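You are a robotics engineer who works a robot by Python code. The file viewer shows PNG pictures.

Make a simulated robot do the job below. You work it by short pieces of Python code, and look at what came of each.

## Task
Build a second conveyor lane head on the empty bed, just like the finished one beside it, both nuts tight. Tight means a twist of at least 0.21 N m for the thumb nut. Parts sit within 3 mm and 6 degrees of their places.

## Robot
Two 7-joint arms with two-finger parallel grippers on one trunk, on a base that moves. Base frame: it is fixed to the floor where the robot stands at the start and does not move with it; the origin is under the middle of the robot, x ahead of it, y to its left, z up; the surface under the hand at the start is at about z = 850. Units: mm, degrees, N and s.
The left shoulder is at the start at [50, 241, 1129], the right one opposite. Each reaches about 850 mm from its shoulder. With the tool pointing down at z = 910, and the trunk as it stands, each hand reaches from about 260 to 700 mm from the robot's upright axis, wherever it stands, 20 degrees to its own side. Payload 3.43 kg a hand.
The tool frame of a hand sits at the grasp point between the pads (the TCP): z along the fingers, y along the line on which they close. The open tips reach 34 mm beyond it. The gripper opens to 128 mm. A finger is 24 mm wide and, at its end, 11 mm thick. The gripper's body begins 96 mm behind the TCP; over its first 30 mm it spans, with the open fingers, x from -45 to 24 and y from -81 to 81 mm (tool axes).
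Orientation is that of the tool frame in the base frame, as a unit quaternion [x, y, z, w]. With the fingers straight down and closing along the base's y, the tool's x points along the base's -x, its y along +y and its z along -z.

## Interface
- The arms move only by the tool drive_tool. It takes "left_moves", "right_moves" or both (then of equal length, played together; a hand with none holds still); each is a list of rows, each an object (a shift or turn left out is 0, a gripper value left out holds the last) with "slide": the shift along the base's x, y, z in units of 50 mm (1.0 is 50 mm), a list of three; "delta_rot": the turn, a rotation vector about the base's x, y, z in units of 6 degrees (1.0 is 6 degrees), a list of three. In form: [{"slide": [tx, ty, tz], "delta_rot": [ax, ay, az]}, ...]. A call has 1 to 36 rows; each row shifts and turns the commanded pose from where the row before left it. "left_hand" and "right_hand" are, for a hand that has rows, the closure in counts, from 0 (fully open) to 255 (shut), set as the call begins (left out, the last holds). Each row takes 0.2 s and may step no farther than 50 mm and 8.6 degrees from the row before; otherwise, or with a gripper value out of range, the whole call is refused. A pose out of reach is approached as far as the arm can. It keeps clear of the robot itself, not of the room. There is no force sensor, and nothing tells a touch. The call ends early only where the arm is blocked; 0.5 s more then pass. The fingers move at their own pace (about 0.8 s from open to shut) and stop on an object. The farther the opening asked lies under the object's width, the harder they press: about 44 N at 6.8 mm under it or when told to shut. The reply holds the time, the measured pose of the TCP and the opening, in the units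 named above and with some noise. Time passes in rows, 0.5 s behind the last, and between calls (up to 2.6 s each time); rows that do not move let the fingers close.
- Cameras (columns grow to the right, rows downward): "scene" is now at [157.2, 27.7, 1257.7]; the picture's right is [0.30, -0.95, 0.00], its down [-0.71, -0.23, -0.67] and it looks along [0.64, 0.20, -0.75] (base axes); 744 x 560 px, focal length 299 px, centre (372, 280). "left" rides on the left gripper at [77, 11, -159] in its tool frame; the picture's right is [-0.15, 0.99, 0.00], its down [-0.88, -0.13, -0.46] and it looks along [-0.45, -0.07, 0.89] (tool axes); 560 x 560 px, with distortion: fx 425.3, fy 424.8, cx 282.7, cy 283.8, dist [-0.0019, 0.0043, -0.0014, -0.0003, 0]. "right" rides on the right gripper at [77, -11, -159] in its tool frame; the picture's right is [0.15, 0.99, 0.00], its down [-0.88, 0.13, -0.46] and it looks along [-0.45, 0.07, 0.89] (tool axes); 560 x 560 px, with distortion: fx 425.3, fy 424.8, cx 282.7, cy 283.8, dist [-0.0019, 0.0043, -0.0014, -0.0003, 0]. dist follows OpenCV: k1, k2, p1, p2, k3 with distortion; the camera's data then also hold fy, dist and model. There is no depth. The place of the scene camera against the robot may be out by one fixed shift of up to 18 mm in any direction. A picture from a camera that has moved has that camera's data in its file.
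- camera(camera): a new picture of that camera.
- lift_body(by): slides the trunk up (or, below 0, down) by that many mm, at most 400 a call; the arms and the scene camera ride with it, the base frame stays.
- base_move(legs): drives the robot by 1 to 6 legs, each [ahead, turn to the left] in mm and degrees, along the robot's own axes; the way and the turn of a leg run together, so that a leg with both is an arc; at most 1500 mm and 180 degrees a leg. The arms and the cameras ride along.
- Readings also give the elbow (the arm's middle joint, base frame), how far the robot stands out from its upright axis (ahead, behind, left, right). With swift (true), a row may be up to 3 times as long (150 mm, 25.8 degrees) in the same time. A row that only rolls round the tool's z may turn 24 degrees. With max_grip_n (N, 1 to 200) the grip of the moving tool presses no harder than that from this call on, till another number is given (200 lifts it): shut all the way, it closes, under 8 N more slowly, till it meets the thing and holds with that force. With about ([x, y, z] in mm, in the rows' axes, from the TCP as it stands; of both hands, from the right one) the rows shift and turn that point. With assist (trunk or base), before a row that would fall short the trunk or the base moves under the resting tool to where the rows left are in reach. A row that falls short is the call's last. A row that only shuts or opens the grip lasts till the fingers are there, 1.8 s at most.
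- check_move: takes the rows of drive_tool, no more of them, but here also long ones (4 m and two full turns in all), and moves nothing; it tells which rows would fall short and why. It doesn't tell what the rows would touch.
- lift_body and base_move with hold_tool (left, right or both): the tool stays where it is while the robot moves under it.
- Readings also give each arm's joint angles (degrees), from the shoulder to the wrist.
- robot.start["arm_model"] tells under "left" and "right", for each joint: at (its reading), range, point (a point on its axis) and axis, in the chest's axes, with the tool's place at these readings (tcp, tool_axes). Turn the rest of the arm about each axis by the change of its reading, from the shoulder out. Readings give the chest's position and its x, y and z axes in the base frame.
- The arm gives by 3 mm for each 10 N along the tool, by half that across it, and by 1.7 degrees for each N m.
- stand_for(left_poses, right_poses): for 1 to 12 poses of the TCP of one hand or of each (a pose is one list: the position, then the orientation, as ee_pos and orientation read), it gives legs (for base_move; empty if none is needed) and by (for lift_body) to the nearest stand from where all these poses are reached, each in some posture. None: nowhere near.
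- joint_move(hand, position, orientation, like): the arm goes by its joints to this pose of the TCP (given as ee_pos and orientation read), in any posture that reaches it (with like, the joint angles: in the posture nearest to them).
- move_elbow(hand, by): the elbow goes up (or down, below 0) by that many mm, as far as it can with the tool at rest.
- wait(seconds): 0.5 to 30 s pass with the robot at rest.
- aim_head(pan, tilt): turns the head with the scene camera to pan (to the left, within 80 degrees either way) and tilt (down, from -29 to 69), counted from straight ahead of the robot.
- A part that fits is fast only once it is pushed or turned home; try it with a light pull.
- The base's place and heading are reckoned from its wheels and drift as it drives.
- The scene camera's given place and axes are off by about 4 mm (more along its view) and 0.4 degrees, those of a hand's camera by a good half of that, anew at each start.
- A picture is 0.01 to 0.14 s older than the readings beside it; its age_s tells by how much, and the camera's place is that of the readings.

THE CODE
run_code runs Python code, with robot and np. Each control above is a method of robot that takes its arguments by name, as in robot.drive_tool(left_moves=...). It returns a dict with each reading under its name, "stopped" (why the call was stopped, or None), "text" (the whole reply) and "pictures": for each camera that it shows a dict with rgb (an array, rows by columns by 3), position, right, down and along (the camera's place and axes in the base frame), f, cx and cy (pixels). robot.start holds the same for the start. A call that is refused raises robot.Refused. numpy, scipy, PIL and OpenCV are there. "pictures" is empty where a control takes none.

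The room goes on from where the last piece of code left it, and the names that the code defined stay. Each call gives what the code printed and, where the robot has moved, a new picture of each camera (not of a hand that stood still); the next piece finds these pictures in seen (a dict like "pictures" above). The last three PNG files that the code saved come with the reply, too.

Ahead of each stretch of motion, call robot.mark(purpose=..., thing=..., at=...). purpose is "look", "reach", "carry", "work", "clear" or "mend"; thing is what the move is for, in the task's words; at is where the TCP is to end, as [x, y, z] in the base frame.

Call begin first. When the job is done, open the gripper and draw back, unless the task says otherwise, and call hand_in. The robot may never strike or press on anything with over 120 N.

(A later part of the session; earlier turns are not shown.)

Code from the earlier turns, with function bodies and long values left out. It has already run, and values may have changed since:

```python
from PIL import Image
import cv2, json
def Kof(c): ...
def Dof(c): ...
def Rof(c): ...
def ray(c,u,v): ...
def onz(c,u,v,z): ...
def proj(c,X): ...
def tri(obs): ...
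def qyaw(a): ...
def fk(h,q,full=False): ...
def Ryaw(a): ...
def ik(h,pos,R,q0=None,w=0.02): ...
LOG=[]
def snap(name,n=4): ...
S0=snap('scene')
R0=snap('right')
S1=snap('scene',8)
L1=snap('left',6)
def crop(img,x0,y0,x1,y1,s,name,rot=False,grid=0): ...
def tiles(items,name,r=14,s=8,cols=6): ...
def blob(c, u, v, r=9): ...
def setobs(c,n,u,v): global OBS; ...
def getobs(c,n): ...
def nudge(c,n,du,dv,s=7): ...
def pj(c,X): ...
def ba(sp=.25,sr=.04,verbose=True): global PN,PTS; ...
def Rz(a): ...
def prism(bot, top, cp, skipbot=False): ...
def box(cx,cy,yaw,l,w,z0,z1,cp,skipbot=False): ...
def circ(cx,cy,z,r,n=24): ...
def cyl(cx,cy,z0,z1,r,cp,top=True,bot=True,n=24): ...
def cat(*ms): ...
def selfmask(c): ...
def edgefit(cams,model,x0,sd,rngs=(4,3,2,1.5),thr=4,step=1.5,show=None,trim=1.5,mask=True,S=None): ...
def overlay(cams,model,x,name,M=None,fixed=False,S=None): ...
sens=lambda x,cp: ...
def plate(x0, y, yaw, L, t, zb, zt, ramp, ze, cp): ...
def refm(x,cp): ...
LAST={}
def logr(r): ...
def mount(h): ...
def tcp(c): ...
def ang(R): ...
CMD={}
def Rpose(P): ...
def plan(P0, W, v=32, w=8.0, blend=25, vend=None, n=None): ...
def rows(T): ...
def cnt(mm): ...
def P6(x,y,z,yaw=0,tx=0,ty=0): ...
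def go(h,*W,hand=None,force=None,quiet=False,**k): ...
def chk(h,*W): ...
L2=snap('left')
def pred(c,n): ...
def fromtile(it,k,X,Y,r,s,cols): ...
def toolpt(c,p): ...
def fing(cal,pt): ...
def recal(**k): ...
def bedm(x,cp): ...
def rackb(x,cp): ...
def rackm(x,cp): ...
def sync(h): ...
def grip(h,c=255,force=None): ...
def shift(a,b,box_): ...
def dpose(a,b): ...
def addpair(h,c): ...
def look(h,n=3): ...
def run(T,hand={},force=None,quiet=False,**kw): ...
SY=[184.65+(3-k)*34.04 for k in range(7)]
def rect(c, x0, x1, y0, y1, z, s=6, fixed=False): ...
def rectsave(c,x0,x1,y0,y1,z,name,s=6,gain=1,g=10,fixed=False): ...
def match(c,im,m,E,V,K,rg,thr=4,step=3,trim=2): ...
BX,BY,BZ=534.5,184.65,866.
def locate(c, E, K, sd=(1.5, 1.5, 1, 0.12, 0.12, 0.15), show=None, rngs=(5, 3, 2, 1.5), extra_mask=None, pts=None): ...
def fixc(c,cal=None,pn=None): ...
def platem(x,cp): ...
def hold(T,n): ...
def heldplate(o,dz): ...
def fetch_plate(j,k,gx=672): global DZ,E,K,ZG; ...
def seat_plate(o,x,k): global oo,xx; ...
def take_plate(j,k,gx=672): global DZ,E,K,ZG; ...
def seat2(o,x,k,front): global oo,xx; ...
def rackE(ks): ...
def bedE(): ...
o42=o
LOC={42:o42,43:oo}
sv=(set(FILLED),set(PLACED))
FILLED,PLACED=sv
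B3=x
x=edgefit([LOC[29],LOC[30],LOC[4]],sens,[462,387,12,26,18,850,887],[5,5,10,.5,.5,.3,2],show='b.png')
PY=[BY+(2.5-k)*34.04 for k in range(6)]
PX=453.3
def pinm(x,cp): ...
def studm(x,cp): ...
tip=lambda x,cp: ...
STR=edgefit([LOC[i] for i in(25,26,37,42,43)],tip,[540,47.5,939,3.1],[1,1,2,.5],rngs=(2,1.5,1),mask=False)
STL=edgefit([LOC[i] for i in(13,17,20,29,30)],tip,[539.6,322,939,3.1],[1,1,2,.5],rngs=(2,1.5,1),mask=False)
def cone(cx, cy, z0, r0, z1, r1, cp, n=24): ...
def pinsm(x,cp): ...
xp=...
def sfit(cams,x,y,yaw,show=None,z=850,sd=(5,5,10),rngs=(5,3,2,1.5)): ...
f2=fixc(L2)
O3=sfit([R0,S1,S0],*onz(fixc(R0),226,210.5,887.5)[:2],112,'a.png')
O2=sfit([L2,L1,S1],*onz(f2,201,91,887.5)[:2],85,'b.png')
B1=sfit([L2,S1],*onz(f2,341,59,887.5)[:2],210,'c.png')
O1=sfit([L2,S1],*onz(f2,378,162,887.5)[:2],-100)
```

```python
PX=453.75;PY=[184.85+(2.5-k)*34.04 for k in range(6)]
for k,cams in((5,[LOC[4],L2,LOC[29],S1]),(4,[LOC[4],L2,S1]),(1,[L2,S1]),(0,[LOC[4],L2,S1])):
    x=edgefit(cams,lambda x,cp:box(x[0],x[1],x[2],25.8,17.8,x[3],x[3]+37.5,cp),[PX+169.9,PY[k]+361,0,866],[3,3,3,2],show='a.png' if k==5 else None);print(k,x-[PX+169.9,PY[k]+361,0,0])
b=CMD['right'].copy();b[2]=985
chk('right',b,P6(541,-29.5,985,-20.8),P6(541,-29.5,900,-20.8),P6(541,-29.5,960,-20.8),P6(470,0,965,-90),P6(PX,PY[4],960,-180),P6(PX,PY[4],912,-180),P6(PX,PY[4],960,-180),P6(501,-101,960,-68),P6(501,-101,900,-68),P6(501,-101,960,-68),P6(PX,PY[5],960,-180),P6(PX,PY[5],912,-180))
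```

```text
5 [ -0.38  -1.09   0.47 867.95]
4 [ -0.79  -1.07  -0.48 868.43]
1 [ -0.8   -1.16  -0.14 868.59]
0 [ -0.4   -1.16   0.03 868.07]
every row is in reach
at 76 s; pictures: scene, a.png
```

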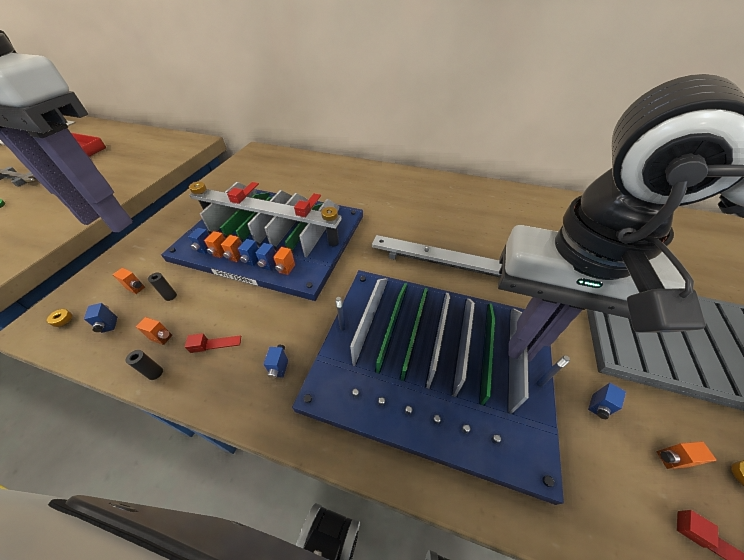

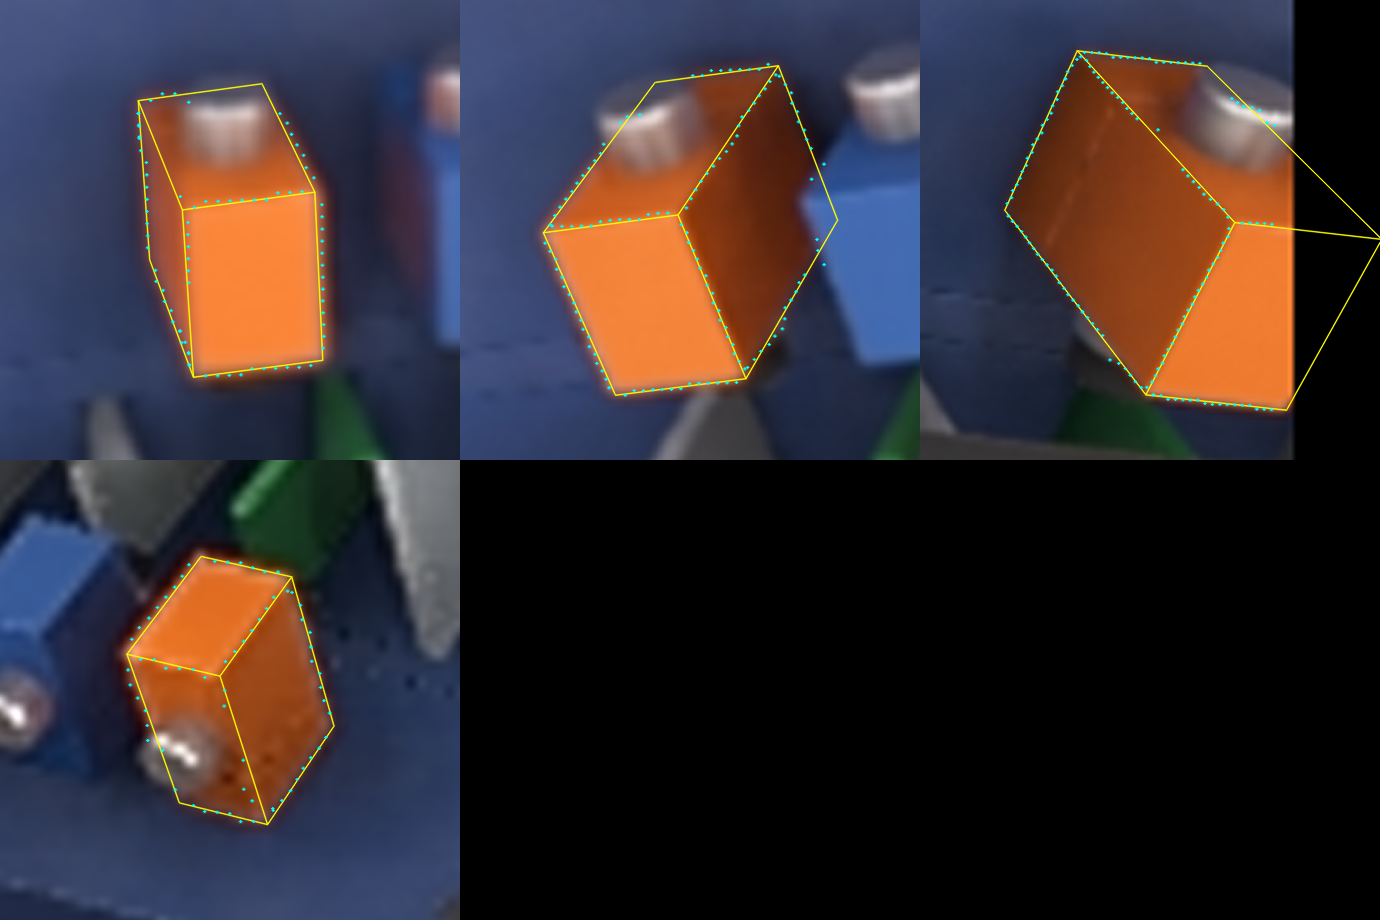

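```python
robot.mark(purpose='clear',thing='last plate in its slot',at=[561,83,985])
grip('right',cnt(18));assert LAST['right']['o']>12
E,K=bedE();o=locate(look('right'),E,K);CMD['right'][:3]=o['tcp'][:3]+[.3,.2,0]
robot.mark(purpose='reach',thing='blue sensor right of the bed',at=[541.3,-29.5,899.5])
b=CMD['right'].copy();b[2]=990
T=plan(CMD['right'],[b,P6(541.3,-29.5,990,-20.8),P6(541.3,-29.5,935,-20.8),P6(541.3,-29.5,899.5,-20.8)],v=30,blend=22)
# the fingers widen once they are clear of the plates
k=int(np.argmax(T[:,2]>955));print(k,len(T))
run({'right':T},{'right':cnt(27)})
c=look('right');x=sfit([c],*B3[:3],show='a.png');print(x,tcp(c)[0],ang(tcp(c)[1]))
```

```text
right t 76.9 cmd [561.84  82.89 926.38   0.     0.    -0.05] 
   err cam [ 0.87 -0.16 -0.18 -0.15 -0.05  0.04] read [-0.14  1.01  1.02  0.    0.    0.05] open 18.1 q [100, 30, -95, 111, -82, 87, -99]
locate 44 d [-1.05 -0.35  0.74 -0.11  0.07 -0.15] +- [0.09 0.05 0.09 0.05 0.07 0.03] n 738 med 0.22 tcp [561.66  82.38 926.94  -0.26   0.03  -0.16]
2 11
right t 79.4 cmd [541.3 -29.5 899.5   0.    0.  -20.8] 
   err cam [-0.49  0.5   0.25 -0.11  0.19 -0.04] read [-0.2   0.3   0.4  -0.09  0.13 -0.07] open 26.9 q [99, 52, -99, 123, -86, 86, -88]
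[541.04 -29.15 -20.65] [540.81 -29.   899.75] [ -0.11   0.19 -20.84]
at 79 s; pictures: scene, right, a.png
```

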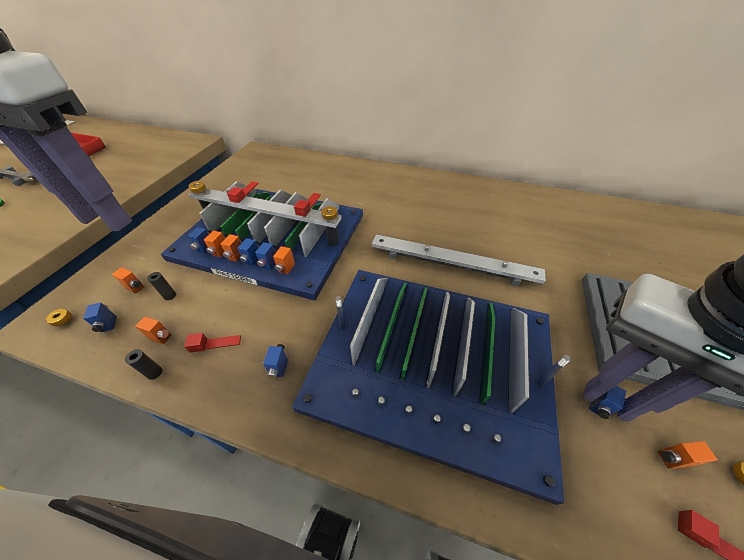

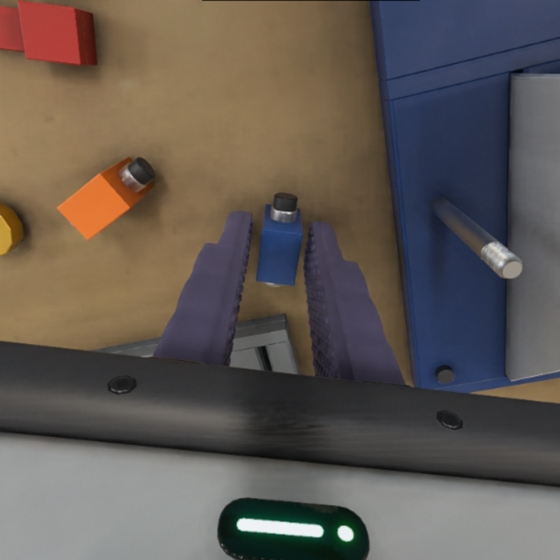

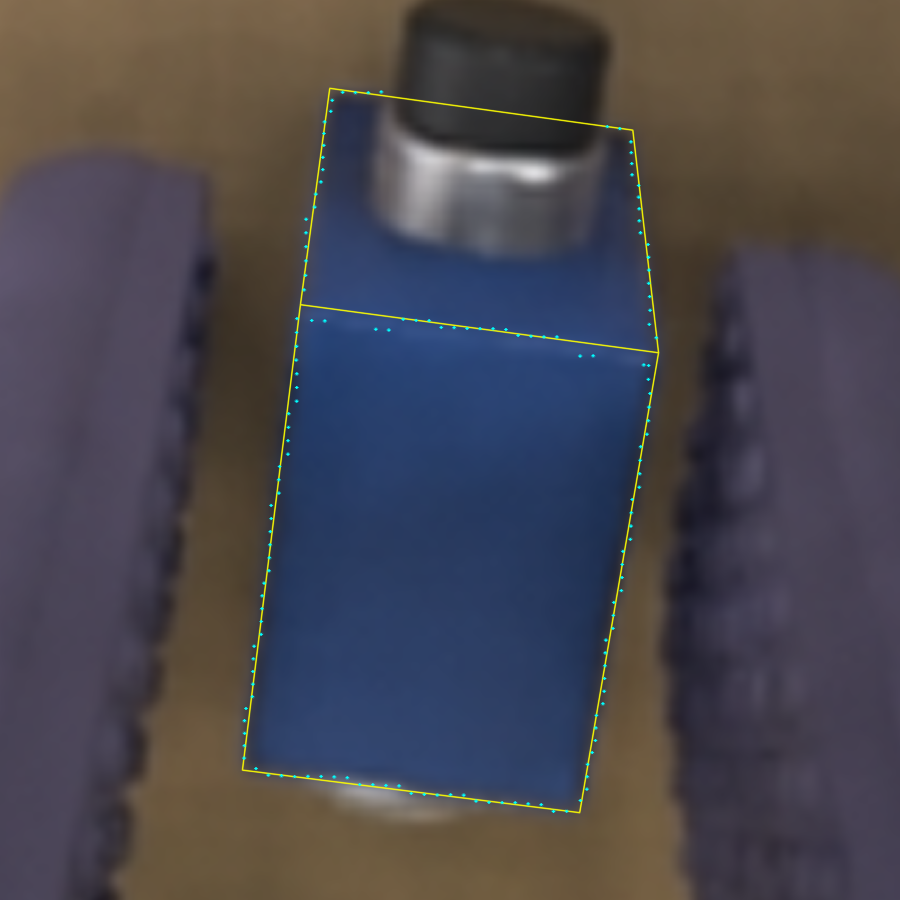

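```python
c45=c
grip('right',255);assert 14<LAST['right']['o']<19
cg=look('right')
def Rp(P): return Rpose(P)
def inhand(c,model,x0,sd,show=None,**k):
    # fit in the frame of the picture's own TCP (TCP at the origin, tool straight down, yaw 0)
    f=fixc(c,pn=np.zeros(6)) if not c.get('fixed') else fixc(LOG[c['id']],pn=np.zeros(6));p,R=tcp(LOG[c['id']]);D=Ryaw(0)@R.T
    o=dict(f);o['position']=D@(f['position']-p);o['_R']=D@f['_R'];o['right'],o['down'],o['along']=o['_R'].T;o['fixed']=True
    return edgefit([o],model,x0,sd,show=show,**k)
sensh=lambda x,cp:box(x[0],x[1],x[2],25.8,17.8,x[3],x[3]+37.5,cp)
print(inhand(c45,sensh,[0,0,0,-49.6],[3,3,3,.5]))
print(inhand(cg,sensh,[0,0,0,-49.6],[3,3,3,.5],show='a.png',mask=False))
robot.mark(purpose='carry',thing='blue sensor to the fifth pin',at=[PX,PY[4],917.7])
go('right',P6(541.3,-29.5,945,-20.8),P6(480,0,955,-90),P6(PX,PY[4],952,-180),P6(PX,PY[4],931,-180),v=30,w=8.1,blend=18)
c=look('right')
```

```text
right t 80.1 cmd [541.3 -29.5 899.5   0.    0.  -20.8] 
   err cam [-0.46  0.4   0.16 -0.11  0.18 -0.04] read [-0.2   0.3   0.3  -0.09  0.13 -0.07] open 16.8 q [99, 52, -99, 123, -86, 86, -88]
[  0.38  -0.    -0.02 -49.9 ]
[  1.28   0.21   1.41 -50.08]
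right t 85.2 cmd [ 453.75  133.79  931.      0.      0.   -180.  ] 
   err cam [-1.66 -0.49 -0.56  0.26 -0.01  0.06] read [-0.45 -0.09  1.    0.23  0.11  0.  ] open 16.8 q [115, 19, -104, 126, -73, 72, 102]
at 85 s; pictures: scene, right, a.png
```

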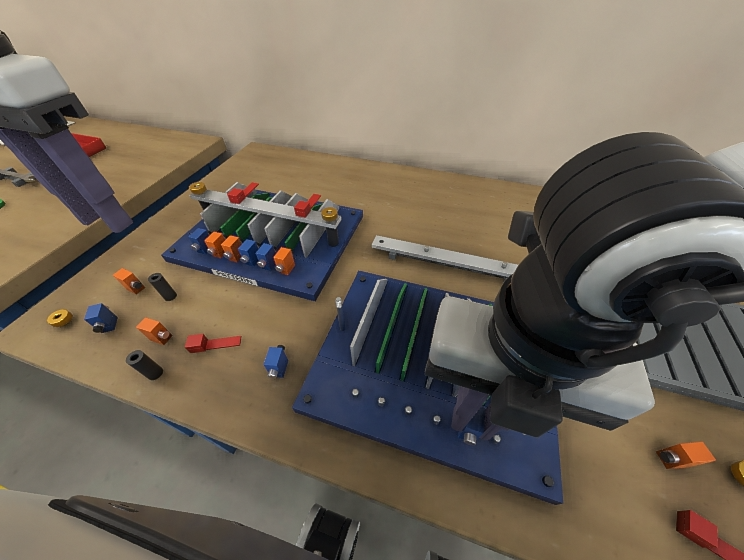

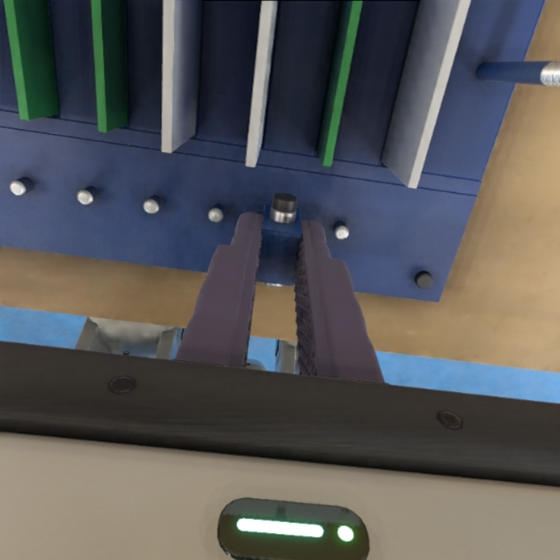

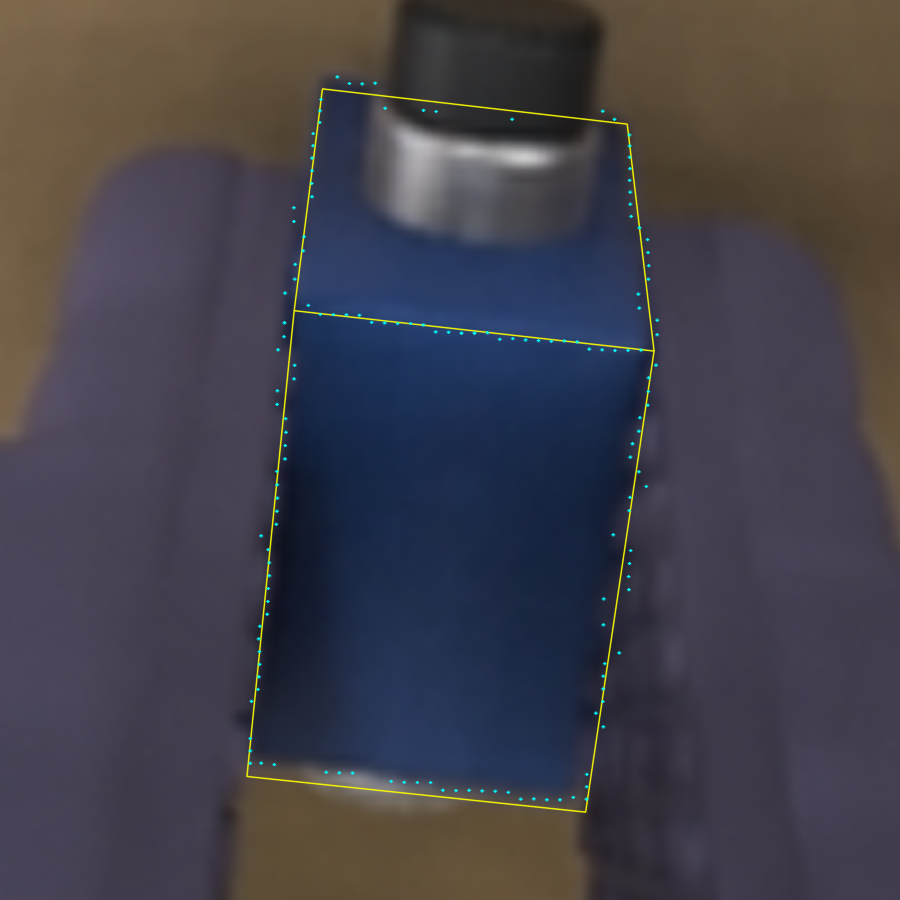

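```python
c47=c
print(shift(c45,cg,(272,200,298,226)),shift(cg,c47,(272,200,298,226)))
USED=set()
def pinE(c,skip=()):
    cp=fixc(c)['position'];m=cat(*[cone(PX,PY[k],874.85,3.66,877.2,3.02,cp) for k in range(6) if k not in USED and k not in skip])
    E=[np.array(e) for e,v in zip(*m) if v];return E
def frontE(c,skip=(),apron=866.):
    E=pinE(c,skip);K=[0]*len(E)
    for k in range(7):
        zt=894 if k in(1,2,5) else 916
        for s in(-1,1):E.append(np.array([[492,SY[k]+s*1.92,zt],[602,SY[k]+s*1.92,zt]]));K.append(0)
    return E,K
E,K=frontE(c47,[4]);o=locate(c47,np.array(E),K,show='a.png')
rectsave(o,400,510,15,300,866,'b.png',s=5,gain=1.5)
rectsave(LOC[42],440,510,15,220,866,'c.png',s=5,gain=1.5)
```

```text
[-0.77  0.24] [2.65 1.5 ]
locate 47 d [ 1.25  0.02  0.9   0.14 -0.08 -0.06] +- [0.2  0.09 0.18 0.07 0.11 0.06] n 406 med 0.39 tcp [ 453.34  133.32  931.33    0.41   -0.09 -179.99]
at 85 s; pictures: a.png, b.png, c.png
```

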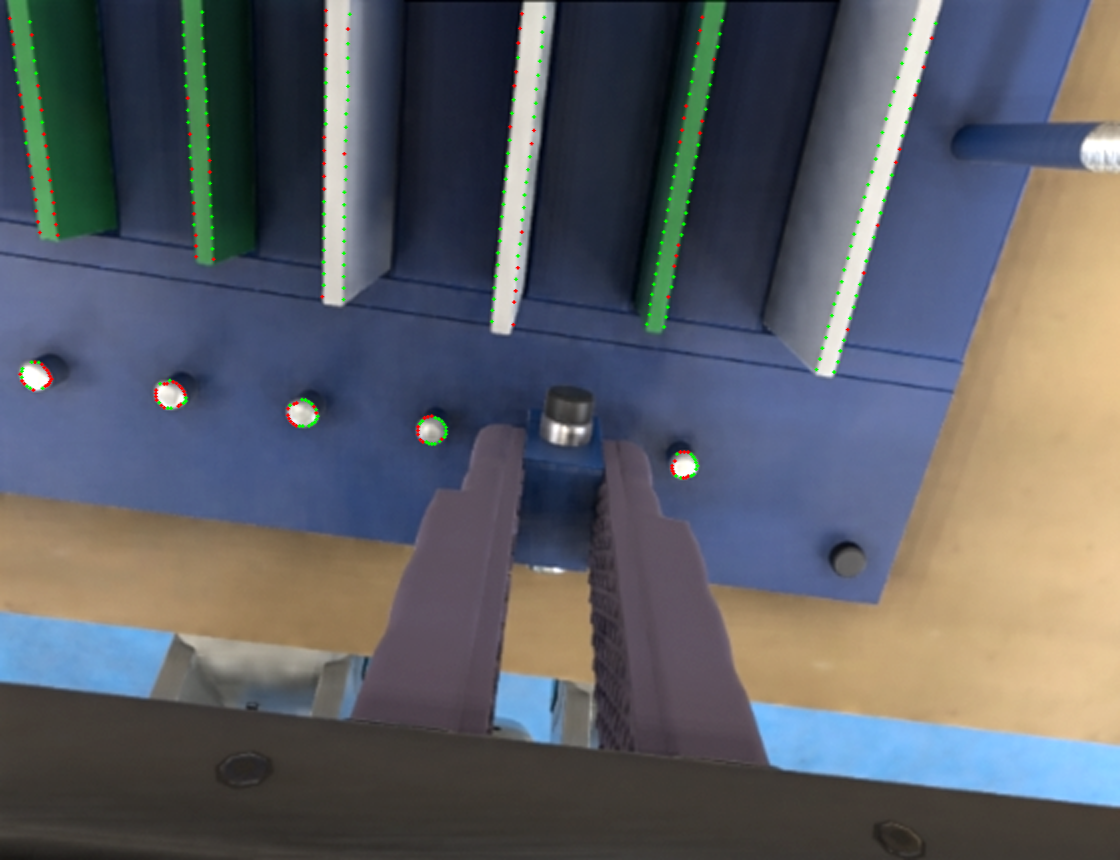

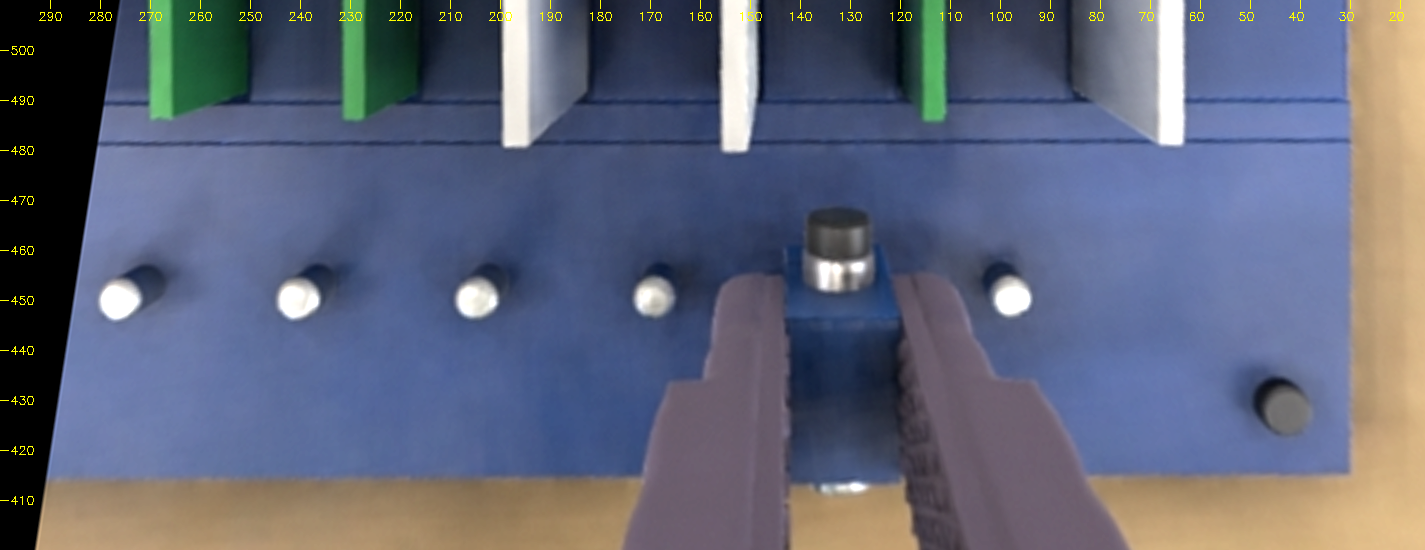

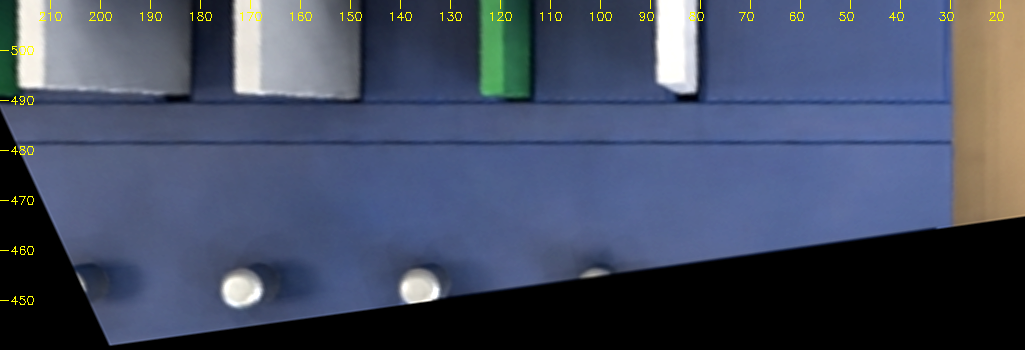

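```python
def side(cs,x0,y0,x1,y1,s,name,gain=1.5):
    T=[]
    for c in cs:
        a=cv2.resize(np.clip(c['rgb'][y0:y1,x0:x1]*float(gain),0,255).astype(np.uint8),None,fx=s,fy=s,interpolation=cv2.INTER_CUBIC)
        for y in range((y0//10+1)*10,y1,10):
            Y=int((y-y0+.5)*s);cv2.line(a,(0,Y),(a.shape[1],Y),(255,255,0),1) if y%20==0 else None;cv2.putText(a,str(y),(2,Y-2),0,.4,(255,255,0),1)
        for x in range((x0//10+1)*10,x1,10):
            X=int((x-x0+.5)*s);cv2.line(a,(X,0),(X,8),(255,255,0),1);cv2.putText(a,str(x),(X-12,20),0,.35,(255,255,0),1)
        T.append(a)
    Image.fromarray(np.hstack(T)).save(name)
side([c45,cg,c47],250,185,312,295,8,'a.png')
def frontE(c,skip=()):
    E=pinE(c,skip);K=[0]*len(E);E0,K0=bedE();return np.array(E+list(E0)),K+K0
o=locate(c47,*frontE(c47,[4]),show='b.png')
```

```text
locate 47 d [ 1.23  0.19  1.38 -0.03 -0.04 -0.15] +- [0.11 0.05 0.11 0.05 0.08 0.03] n 772 med 0.25 tcp [ 453.32  133.49  931.82    0.24   -0.05 -180.09]
at 85 s; pictures: a.png, b.png
```

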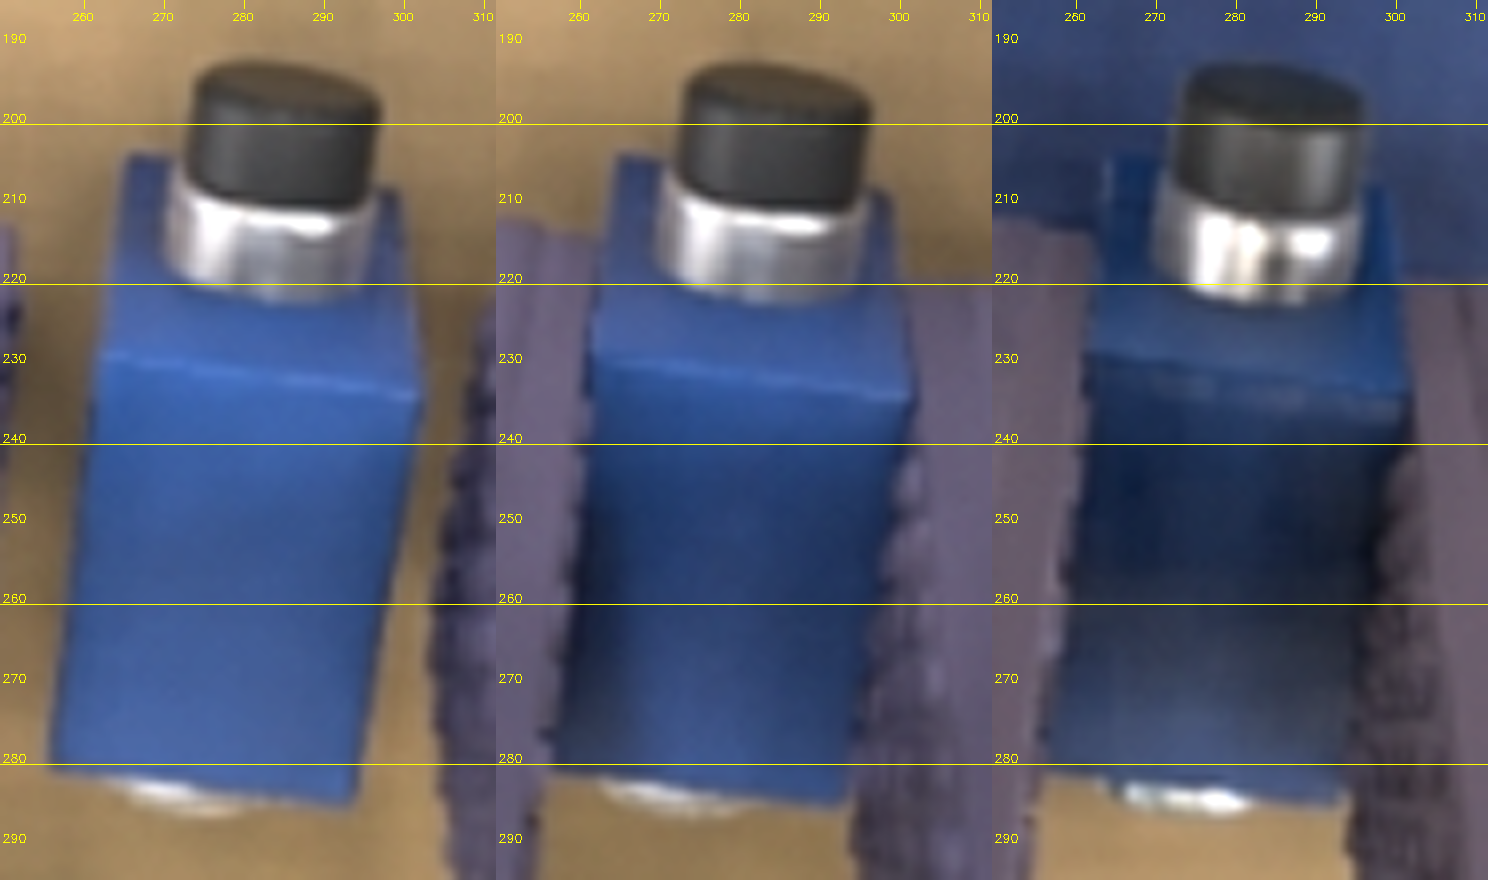

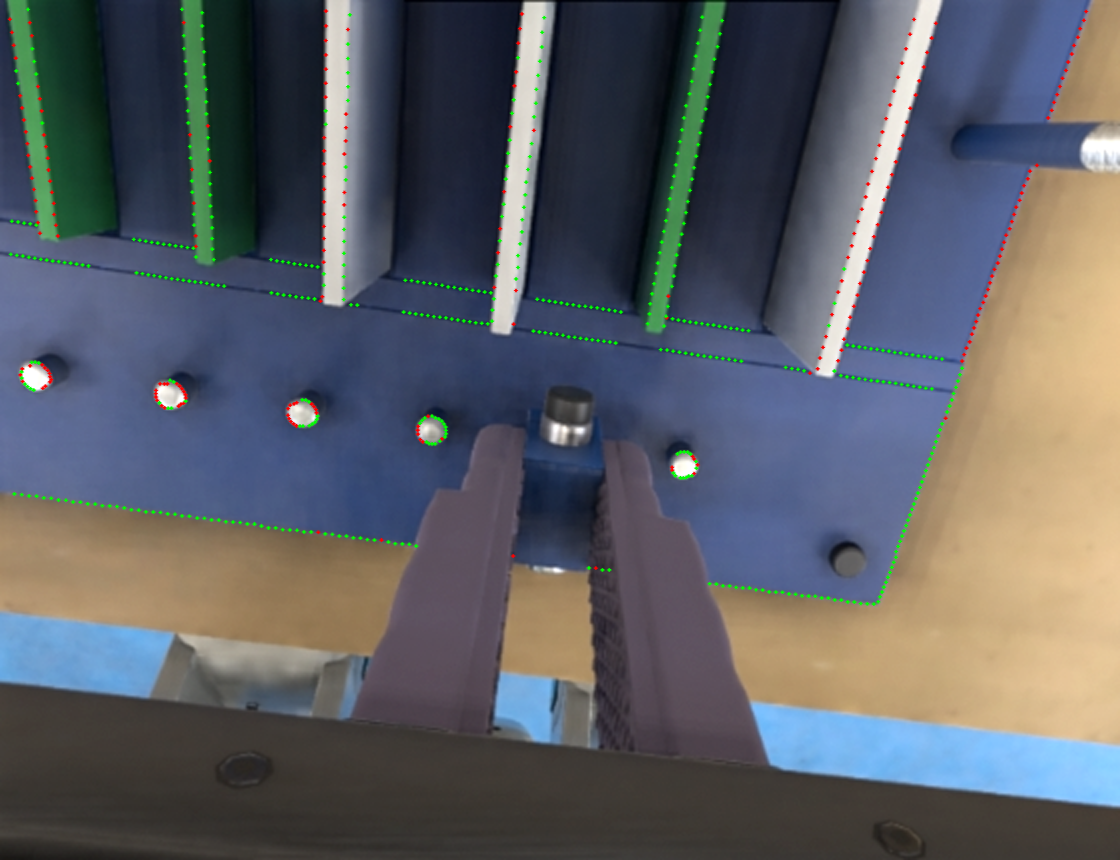

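```python
def tipxy(o,rel):
    # world position of a point given in the hand's yaw-0 frame
    P_=o['tcp'];return P_[:3]+Rpose(P_)@Ryaw(0).T@np.array(rel,float)
REL=[.38,-.35,-49.9];p=tipxy(o,REL);print(p)
b=CMD['right']+[PX-p[0],PY[4]-p[1],0,0,0,0]
go('right',b+[0,0,-2,0,0,0],np.r_[b[:2],915,b[3:]],v=5,blend=1)
c=look('right');o=locate(c,*frontE(c,[4]));print(tipxy(o,REL))
side([c47,c],250,185,312,295,8,'a.png')
```

```text
[452.98 134.05 881.92]
right t 86.3 cmd [ 454.52  133.53  915.      0.      0.   -180.  ] 
   err cam [-0.43 -0.2   3.37  0.15 -0.15 -0.41] read [-0.32  0.47  3.6   0.11 -0.11 -0.34] open 16.8 q [114, 18, -106, 126, -75, 71, 103]
locate 48 d [ 0.51  0.31 -0.57 -0.09  0.1  -0.11] +- [0.09 0.04 0.11 0.04 0.08 0.02] n 703 med 0.22 tcp [ 454.6   133.65  917.8     0.06   -0.05 -180.52]
[454.27 134.05 867.9 ]
at 86 s; pictures: scene, right, a.png
```

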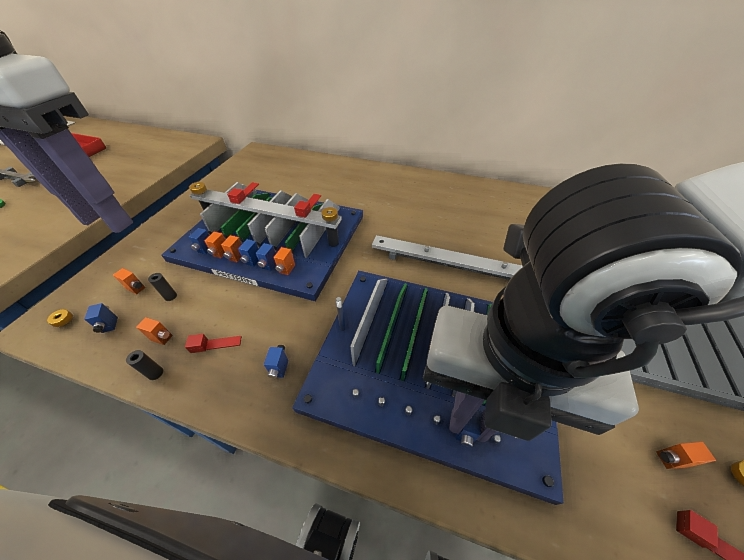

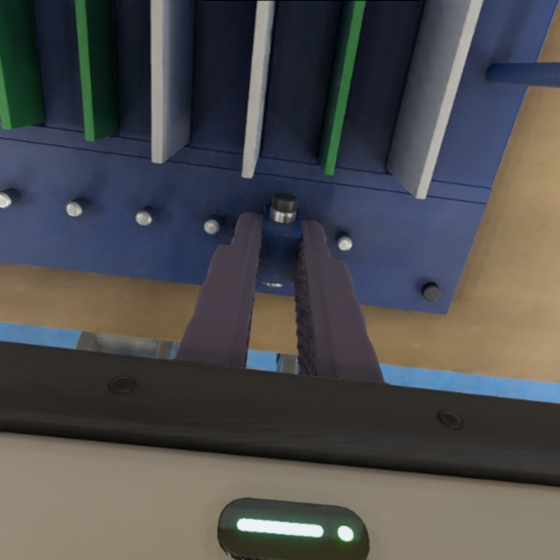

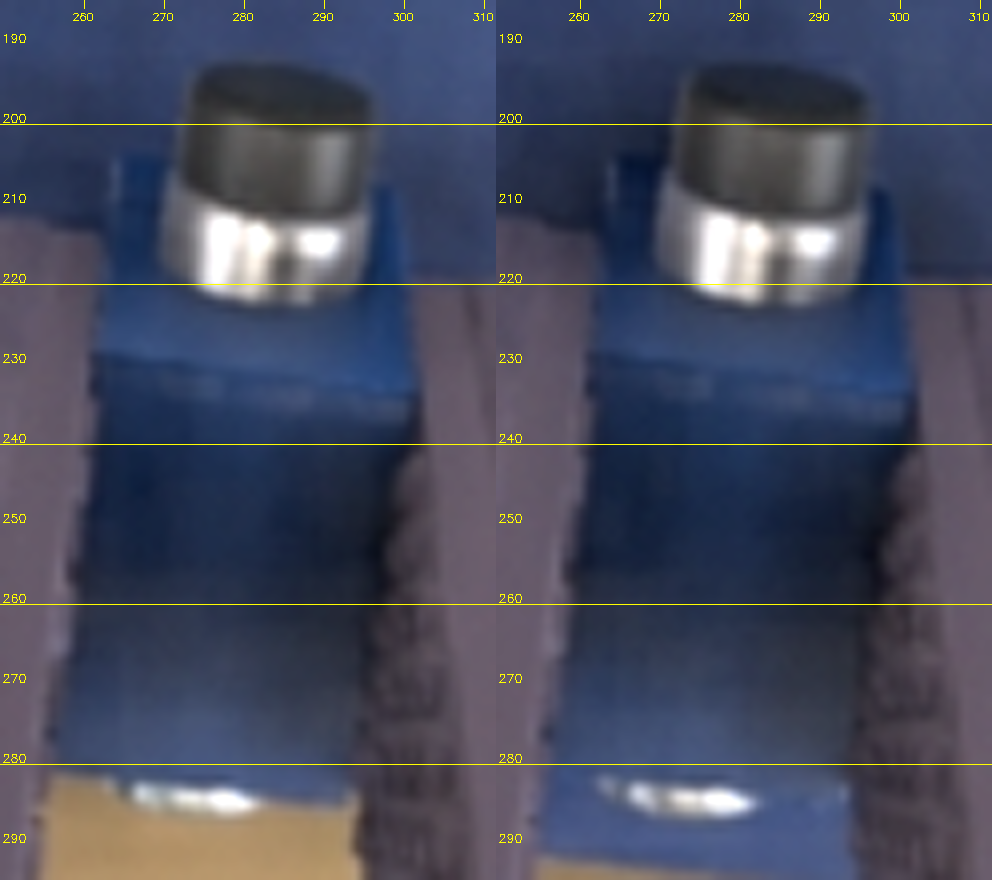

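```python
robot.mark(purpose='work',thing='blue sensor, press home on its pin',at=[454.3,133.7,917.5])
go('right',CMD['right']+[-.3,0,-3.5,0,0,.3],v=4)
c=look('right');o=locate(c,*frontE(c,[4]));print(tipxy(o,REL))
side([c47,c],250,185,312,295,8,'a.png')
```

```text
right t 86.8 cmd [ 454.22  133.53  911.5     0.      0.   -179.7 ] 
   err cam [-0.19 -0.21  6.88  0.1  -0.16 -0.65] read [-0.02  0.57  7.1   0.11 -0.11 -0.64] open 16.8 q [114, 18, -106, 126, -75, 71, 103]
locate 49 d [ 0.54  0.31 -0.65 -0.03  0.09 -0.13] +- [0.09 0.04 0.11 0.04 0.08 0.02] n 693 med 0.21 tcp [ 454.57  133.63  917.73    0.07   -0.07 -180.48]
[454.25 134.05 867.83]
at 87 s; pictures: scene, a.png
```

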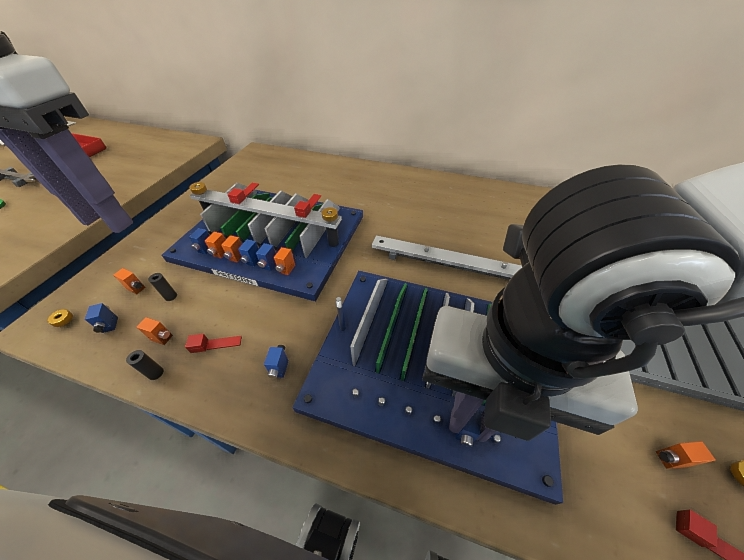

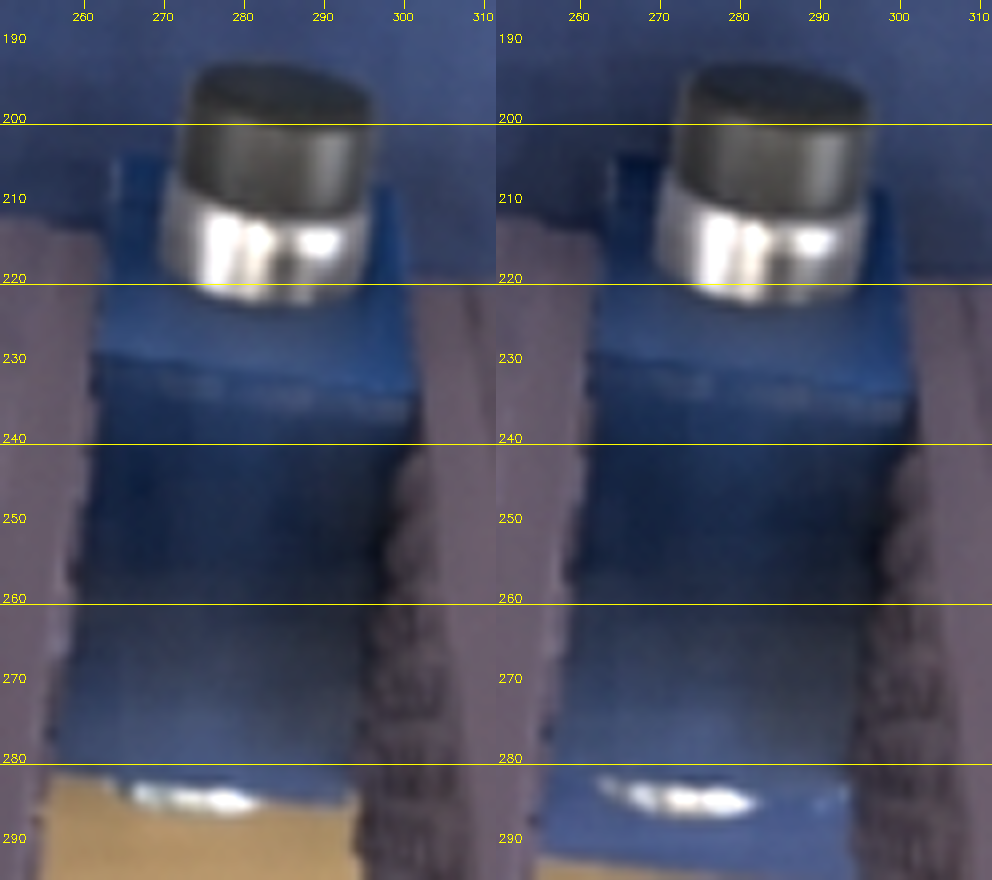

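```python
def release(h,mm,up):
    T=np.array([CMD[h],CMD[h]+[0,0,up,0,0,0],CMD[h]+[0,0,up,0,0,0]]);r=run({h:T},{h:cnt(mm)});assert LAST[h]['o']>mm-2.5
robot.mark(purpose='clear',thing='blue sensor on the fifth pin',at=[454,133.7,960])
release('right',26,5.5);USED.add(4)
c=look('right');o=locate(c,*frontE(c));CMD['right'][:3]=o['tcp'][:3]
robot.mark(purpose='reach',thing='orange sensor on the right',at=[O3[0],O3[1],899.5])
b=CMD['right'].copy();b[2]=962;y3=O3[2]-180
go('right',b,P6(470,20,965,-125),P6(O3[0],O3[1],950,y3),P6(O3[0],O3[1],899.5,y3),v=30,w=8.1,blend=18)
c=look('right');x=inhand(c,sensh,[0,0,0,-49.6],[3,3,3,.5],show='a.png');print(x)
```

```text
right t 87.7 cmd [ 454.22  133.53  917.      0.      0.   -179.7 ] 
   err cam [-2.39 -0.74 -0.44  0.02 -0.12 -0.18] read [-1.52 -0.33  0.1   0.11 -0.11 -0.19] open 25.9 q [114, 18, -106, 126, -76, 71, 103]
locate 50 d [ 1.18  0.08  0.11 -0.    0.07 -0.07] +- [0.09 0.04 0.1  0.04 0.08 0.03] n 673 med 0.21 tcp [ 453.02  132.88  916.67    0.02   -0.05 -179.95]
right t 91.8 cmd [ 501.52 -101.28  899.5     0.      0.    -68.18] 
   err cam [ 0.6  -0.73 -0.28 -0.39  0.27 -0.15] read [ 1.68  0.98  0.5  -0.38  0.26 -0.06] open 25.9 q [102, 69, -102, 132, -87, 87, -49]
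[ -0.63   0.28   0.32 -49.63]
at 92 s; pictures: scene, right, a.png
```

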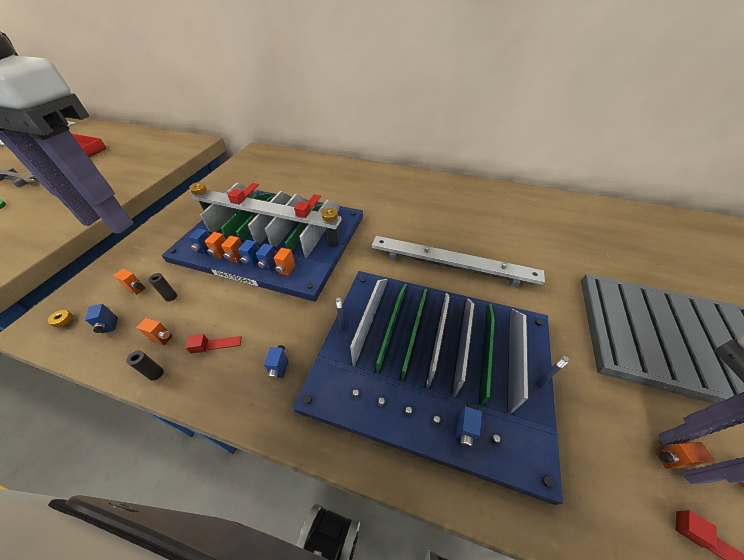

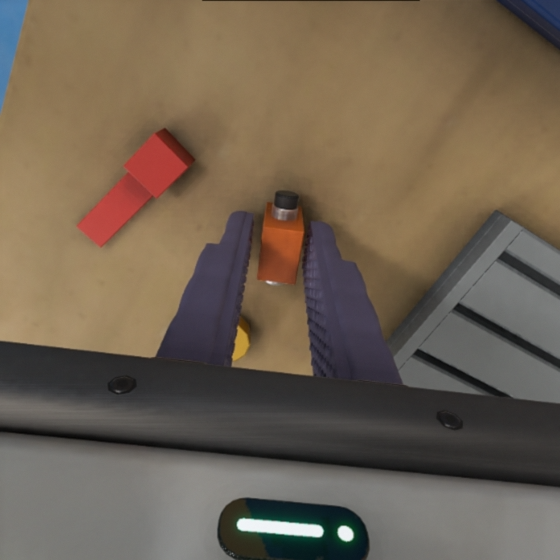

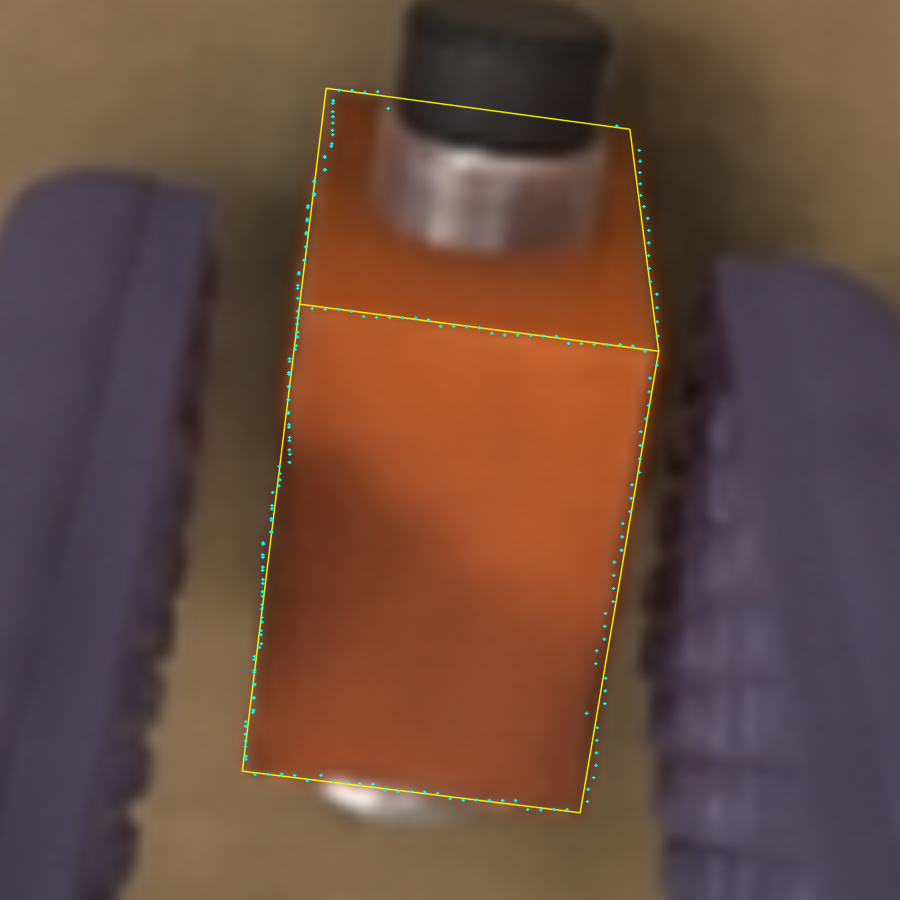

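```python
c51=c;REL=[x[0],-.35,-49.7]
grip('right',255);assert 14<LAST['right']['o']<19
cg=look('right')
CMD['right'][3:5]=[-.15,.22]
robot.mark(purpose='carry',thing='orange sensor to the sixth pin',at=[PX,PY[5],917.7])
tx=PX+REL[0]+.3
go('right',P6(O3[0],O3[1],945,y3),P6(465,10,955,-130),P6(tx,PY[5]-1,955,-180),P6(tx,PY[5]-1,930.5,-180),v=30,w=8.1,blend=16)
c=look('right');o=locate(c,*frontE(c,[5]),show='b.png');print(tipxy(o,REL))
side([c51,cg,c],250,185,312,295,8,'a.png')
```

```text
right t 92.5 cmd [ 501.52 -101.28  899.5     0.      0.    -68.18] 
   err cam [ 0.65 -0.73 -0.27 -0.4   0.29 -0.15] read [ 1.68  0.98  0.5  -0.38  0.26 -0.06] open 16.8 q [102, 69, -102, 132, -87, 87, -49]
right t 96.3 cmd [ 453.42   98.75  930.5     0.      0.   -180.  ] 
   err cam [ 1.39 -1.87 -0.82  0.38  0.08 -0.08] read [ 2.48  1.35 -0.9   0.23  0.11  0.  ] open 16.8 q [112, 27, -103, 130, -76, 75, 100]
locate 53 d [ 0.89  1.65  0.81 -0.16  0.09 -0.07] +- [0.12 0.06 0.13 0.05 0.09 0.03] n 588 med 0.23 tcp [ 455.71   98.52  930.49    0.22    0.18 -180.15]
[456.19  99.06 880.79]
at 96 s; pictures: scene, right, b.png, a.png
```

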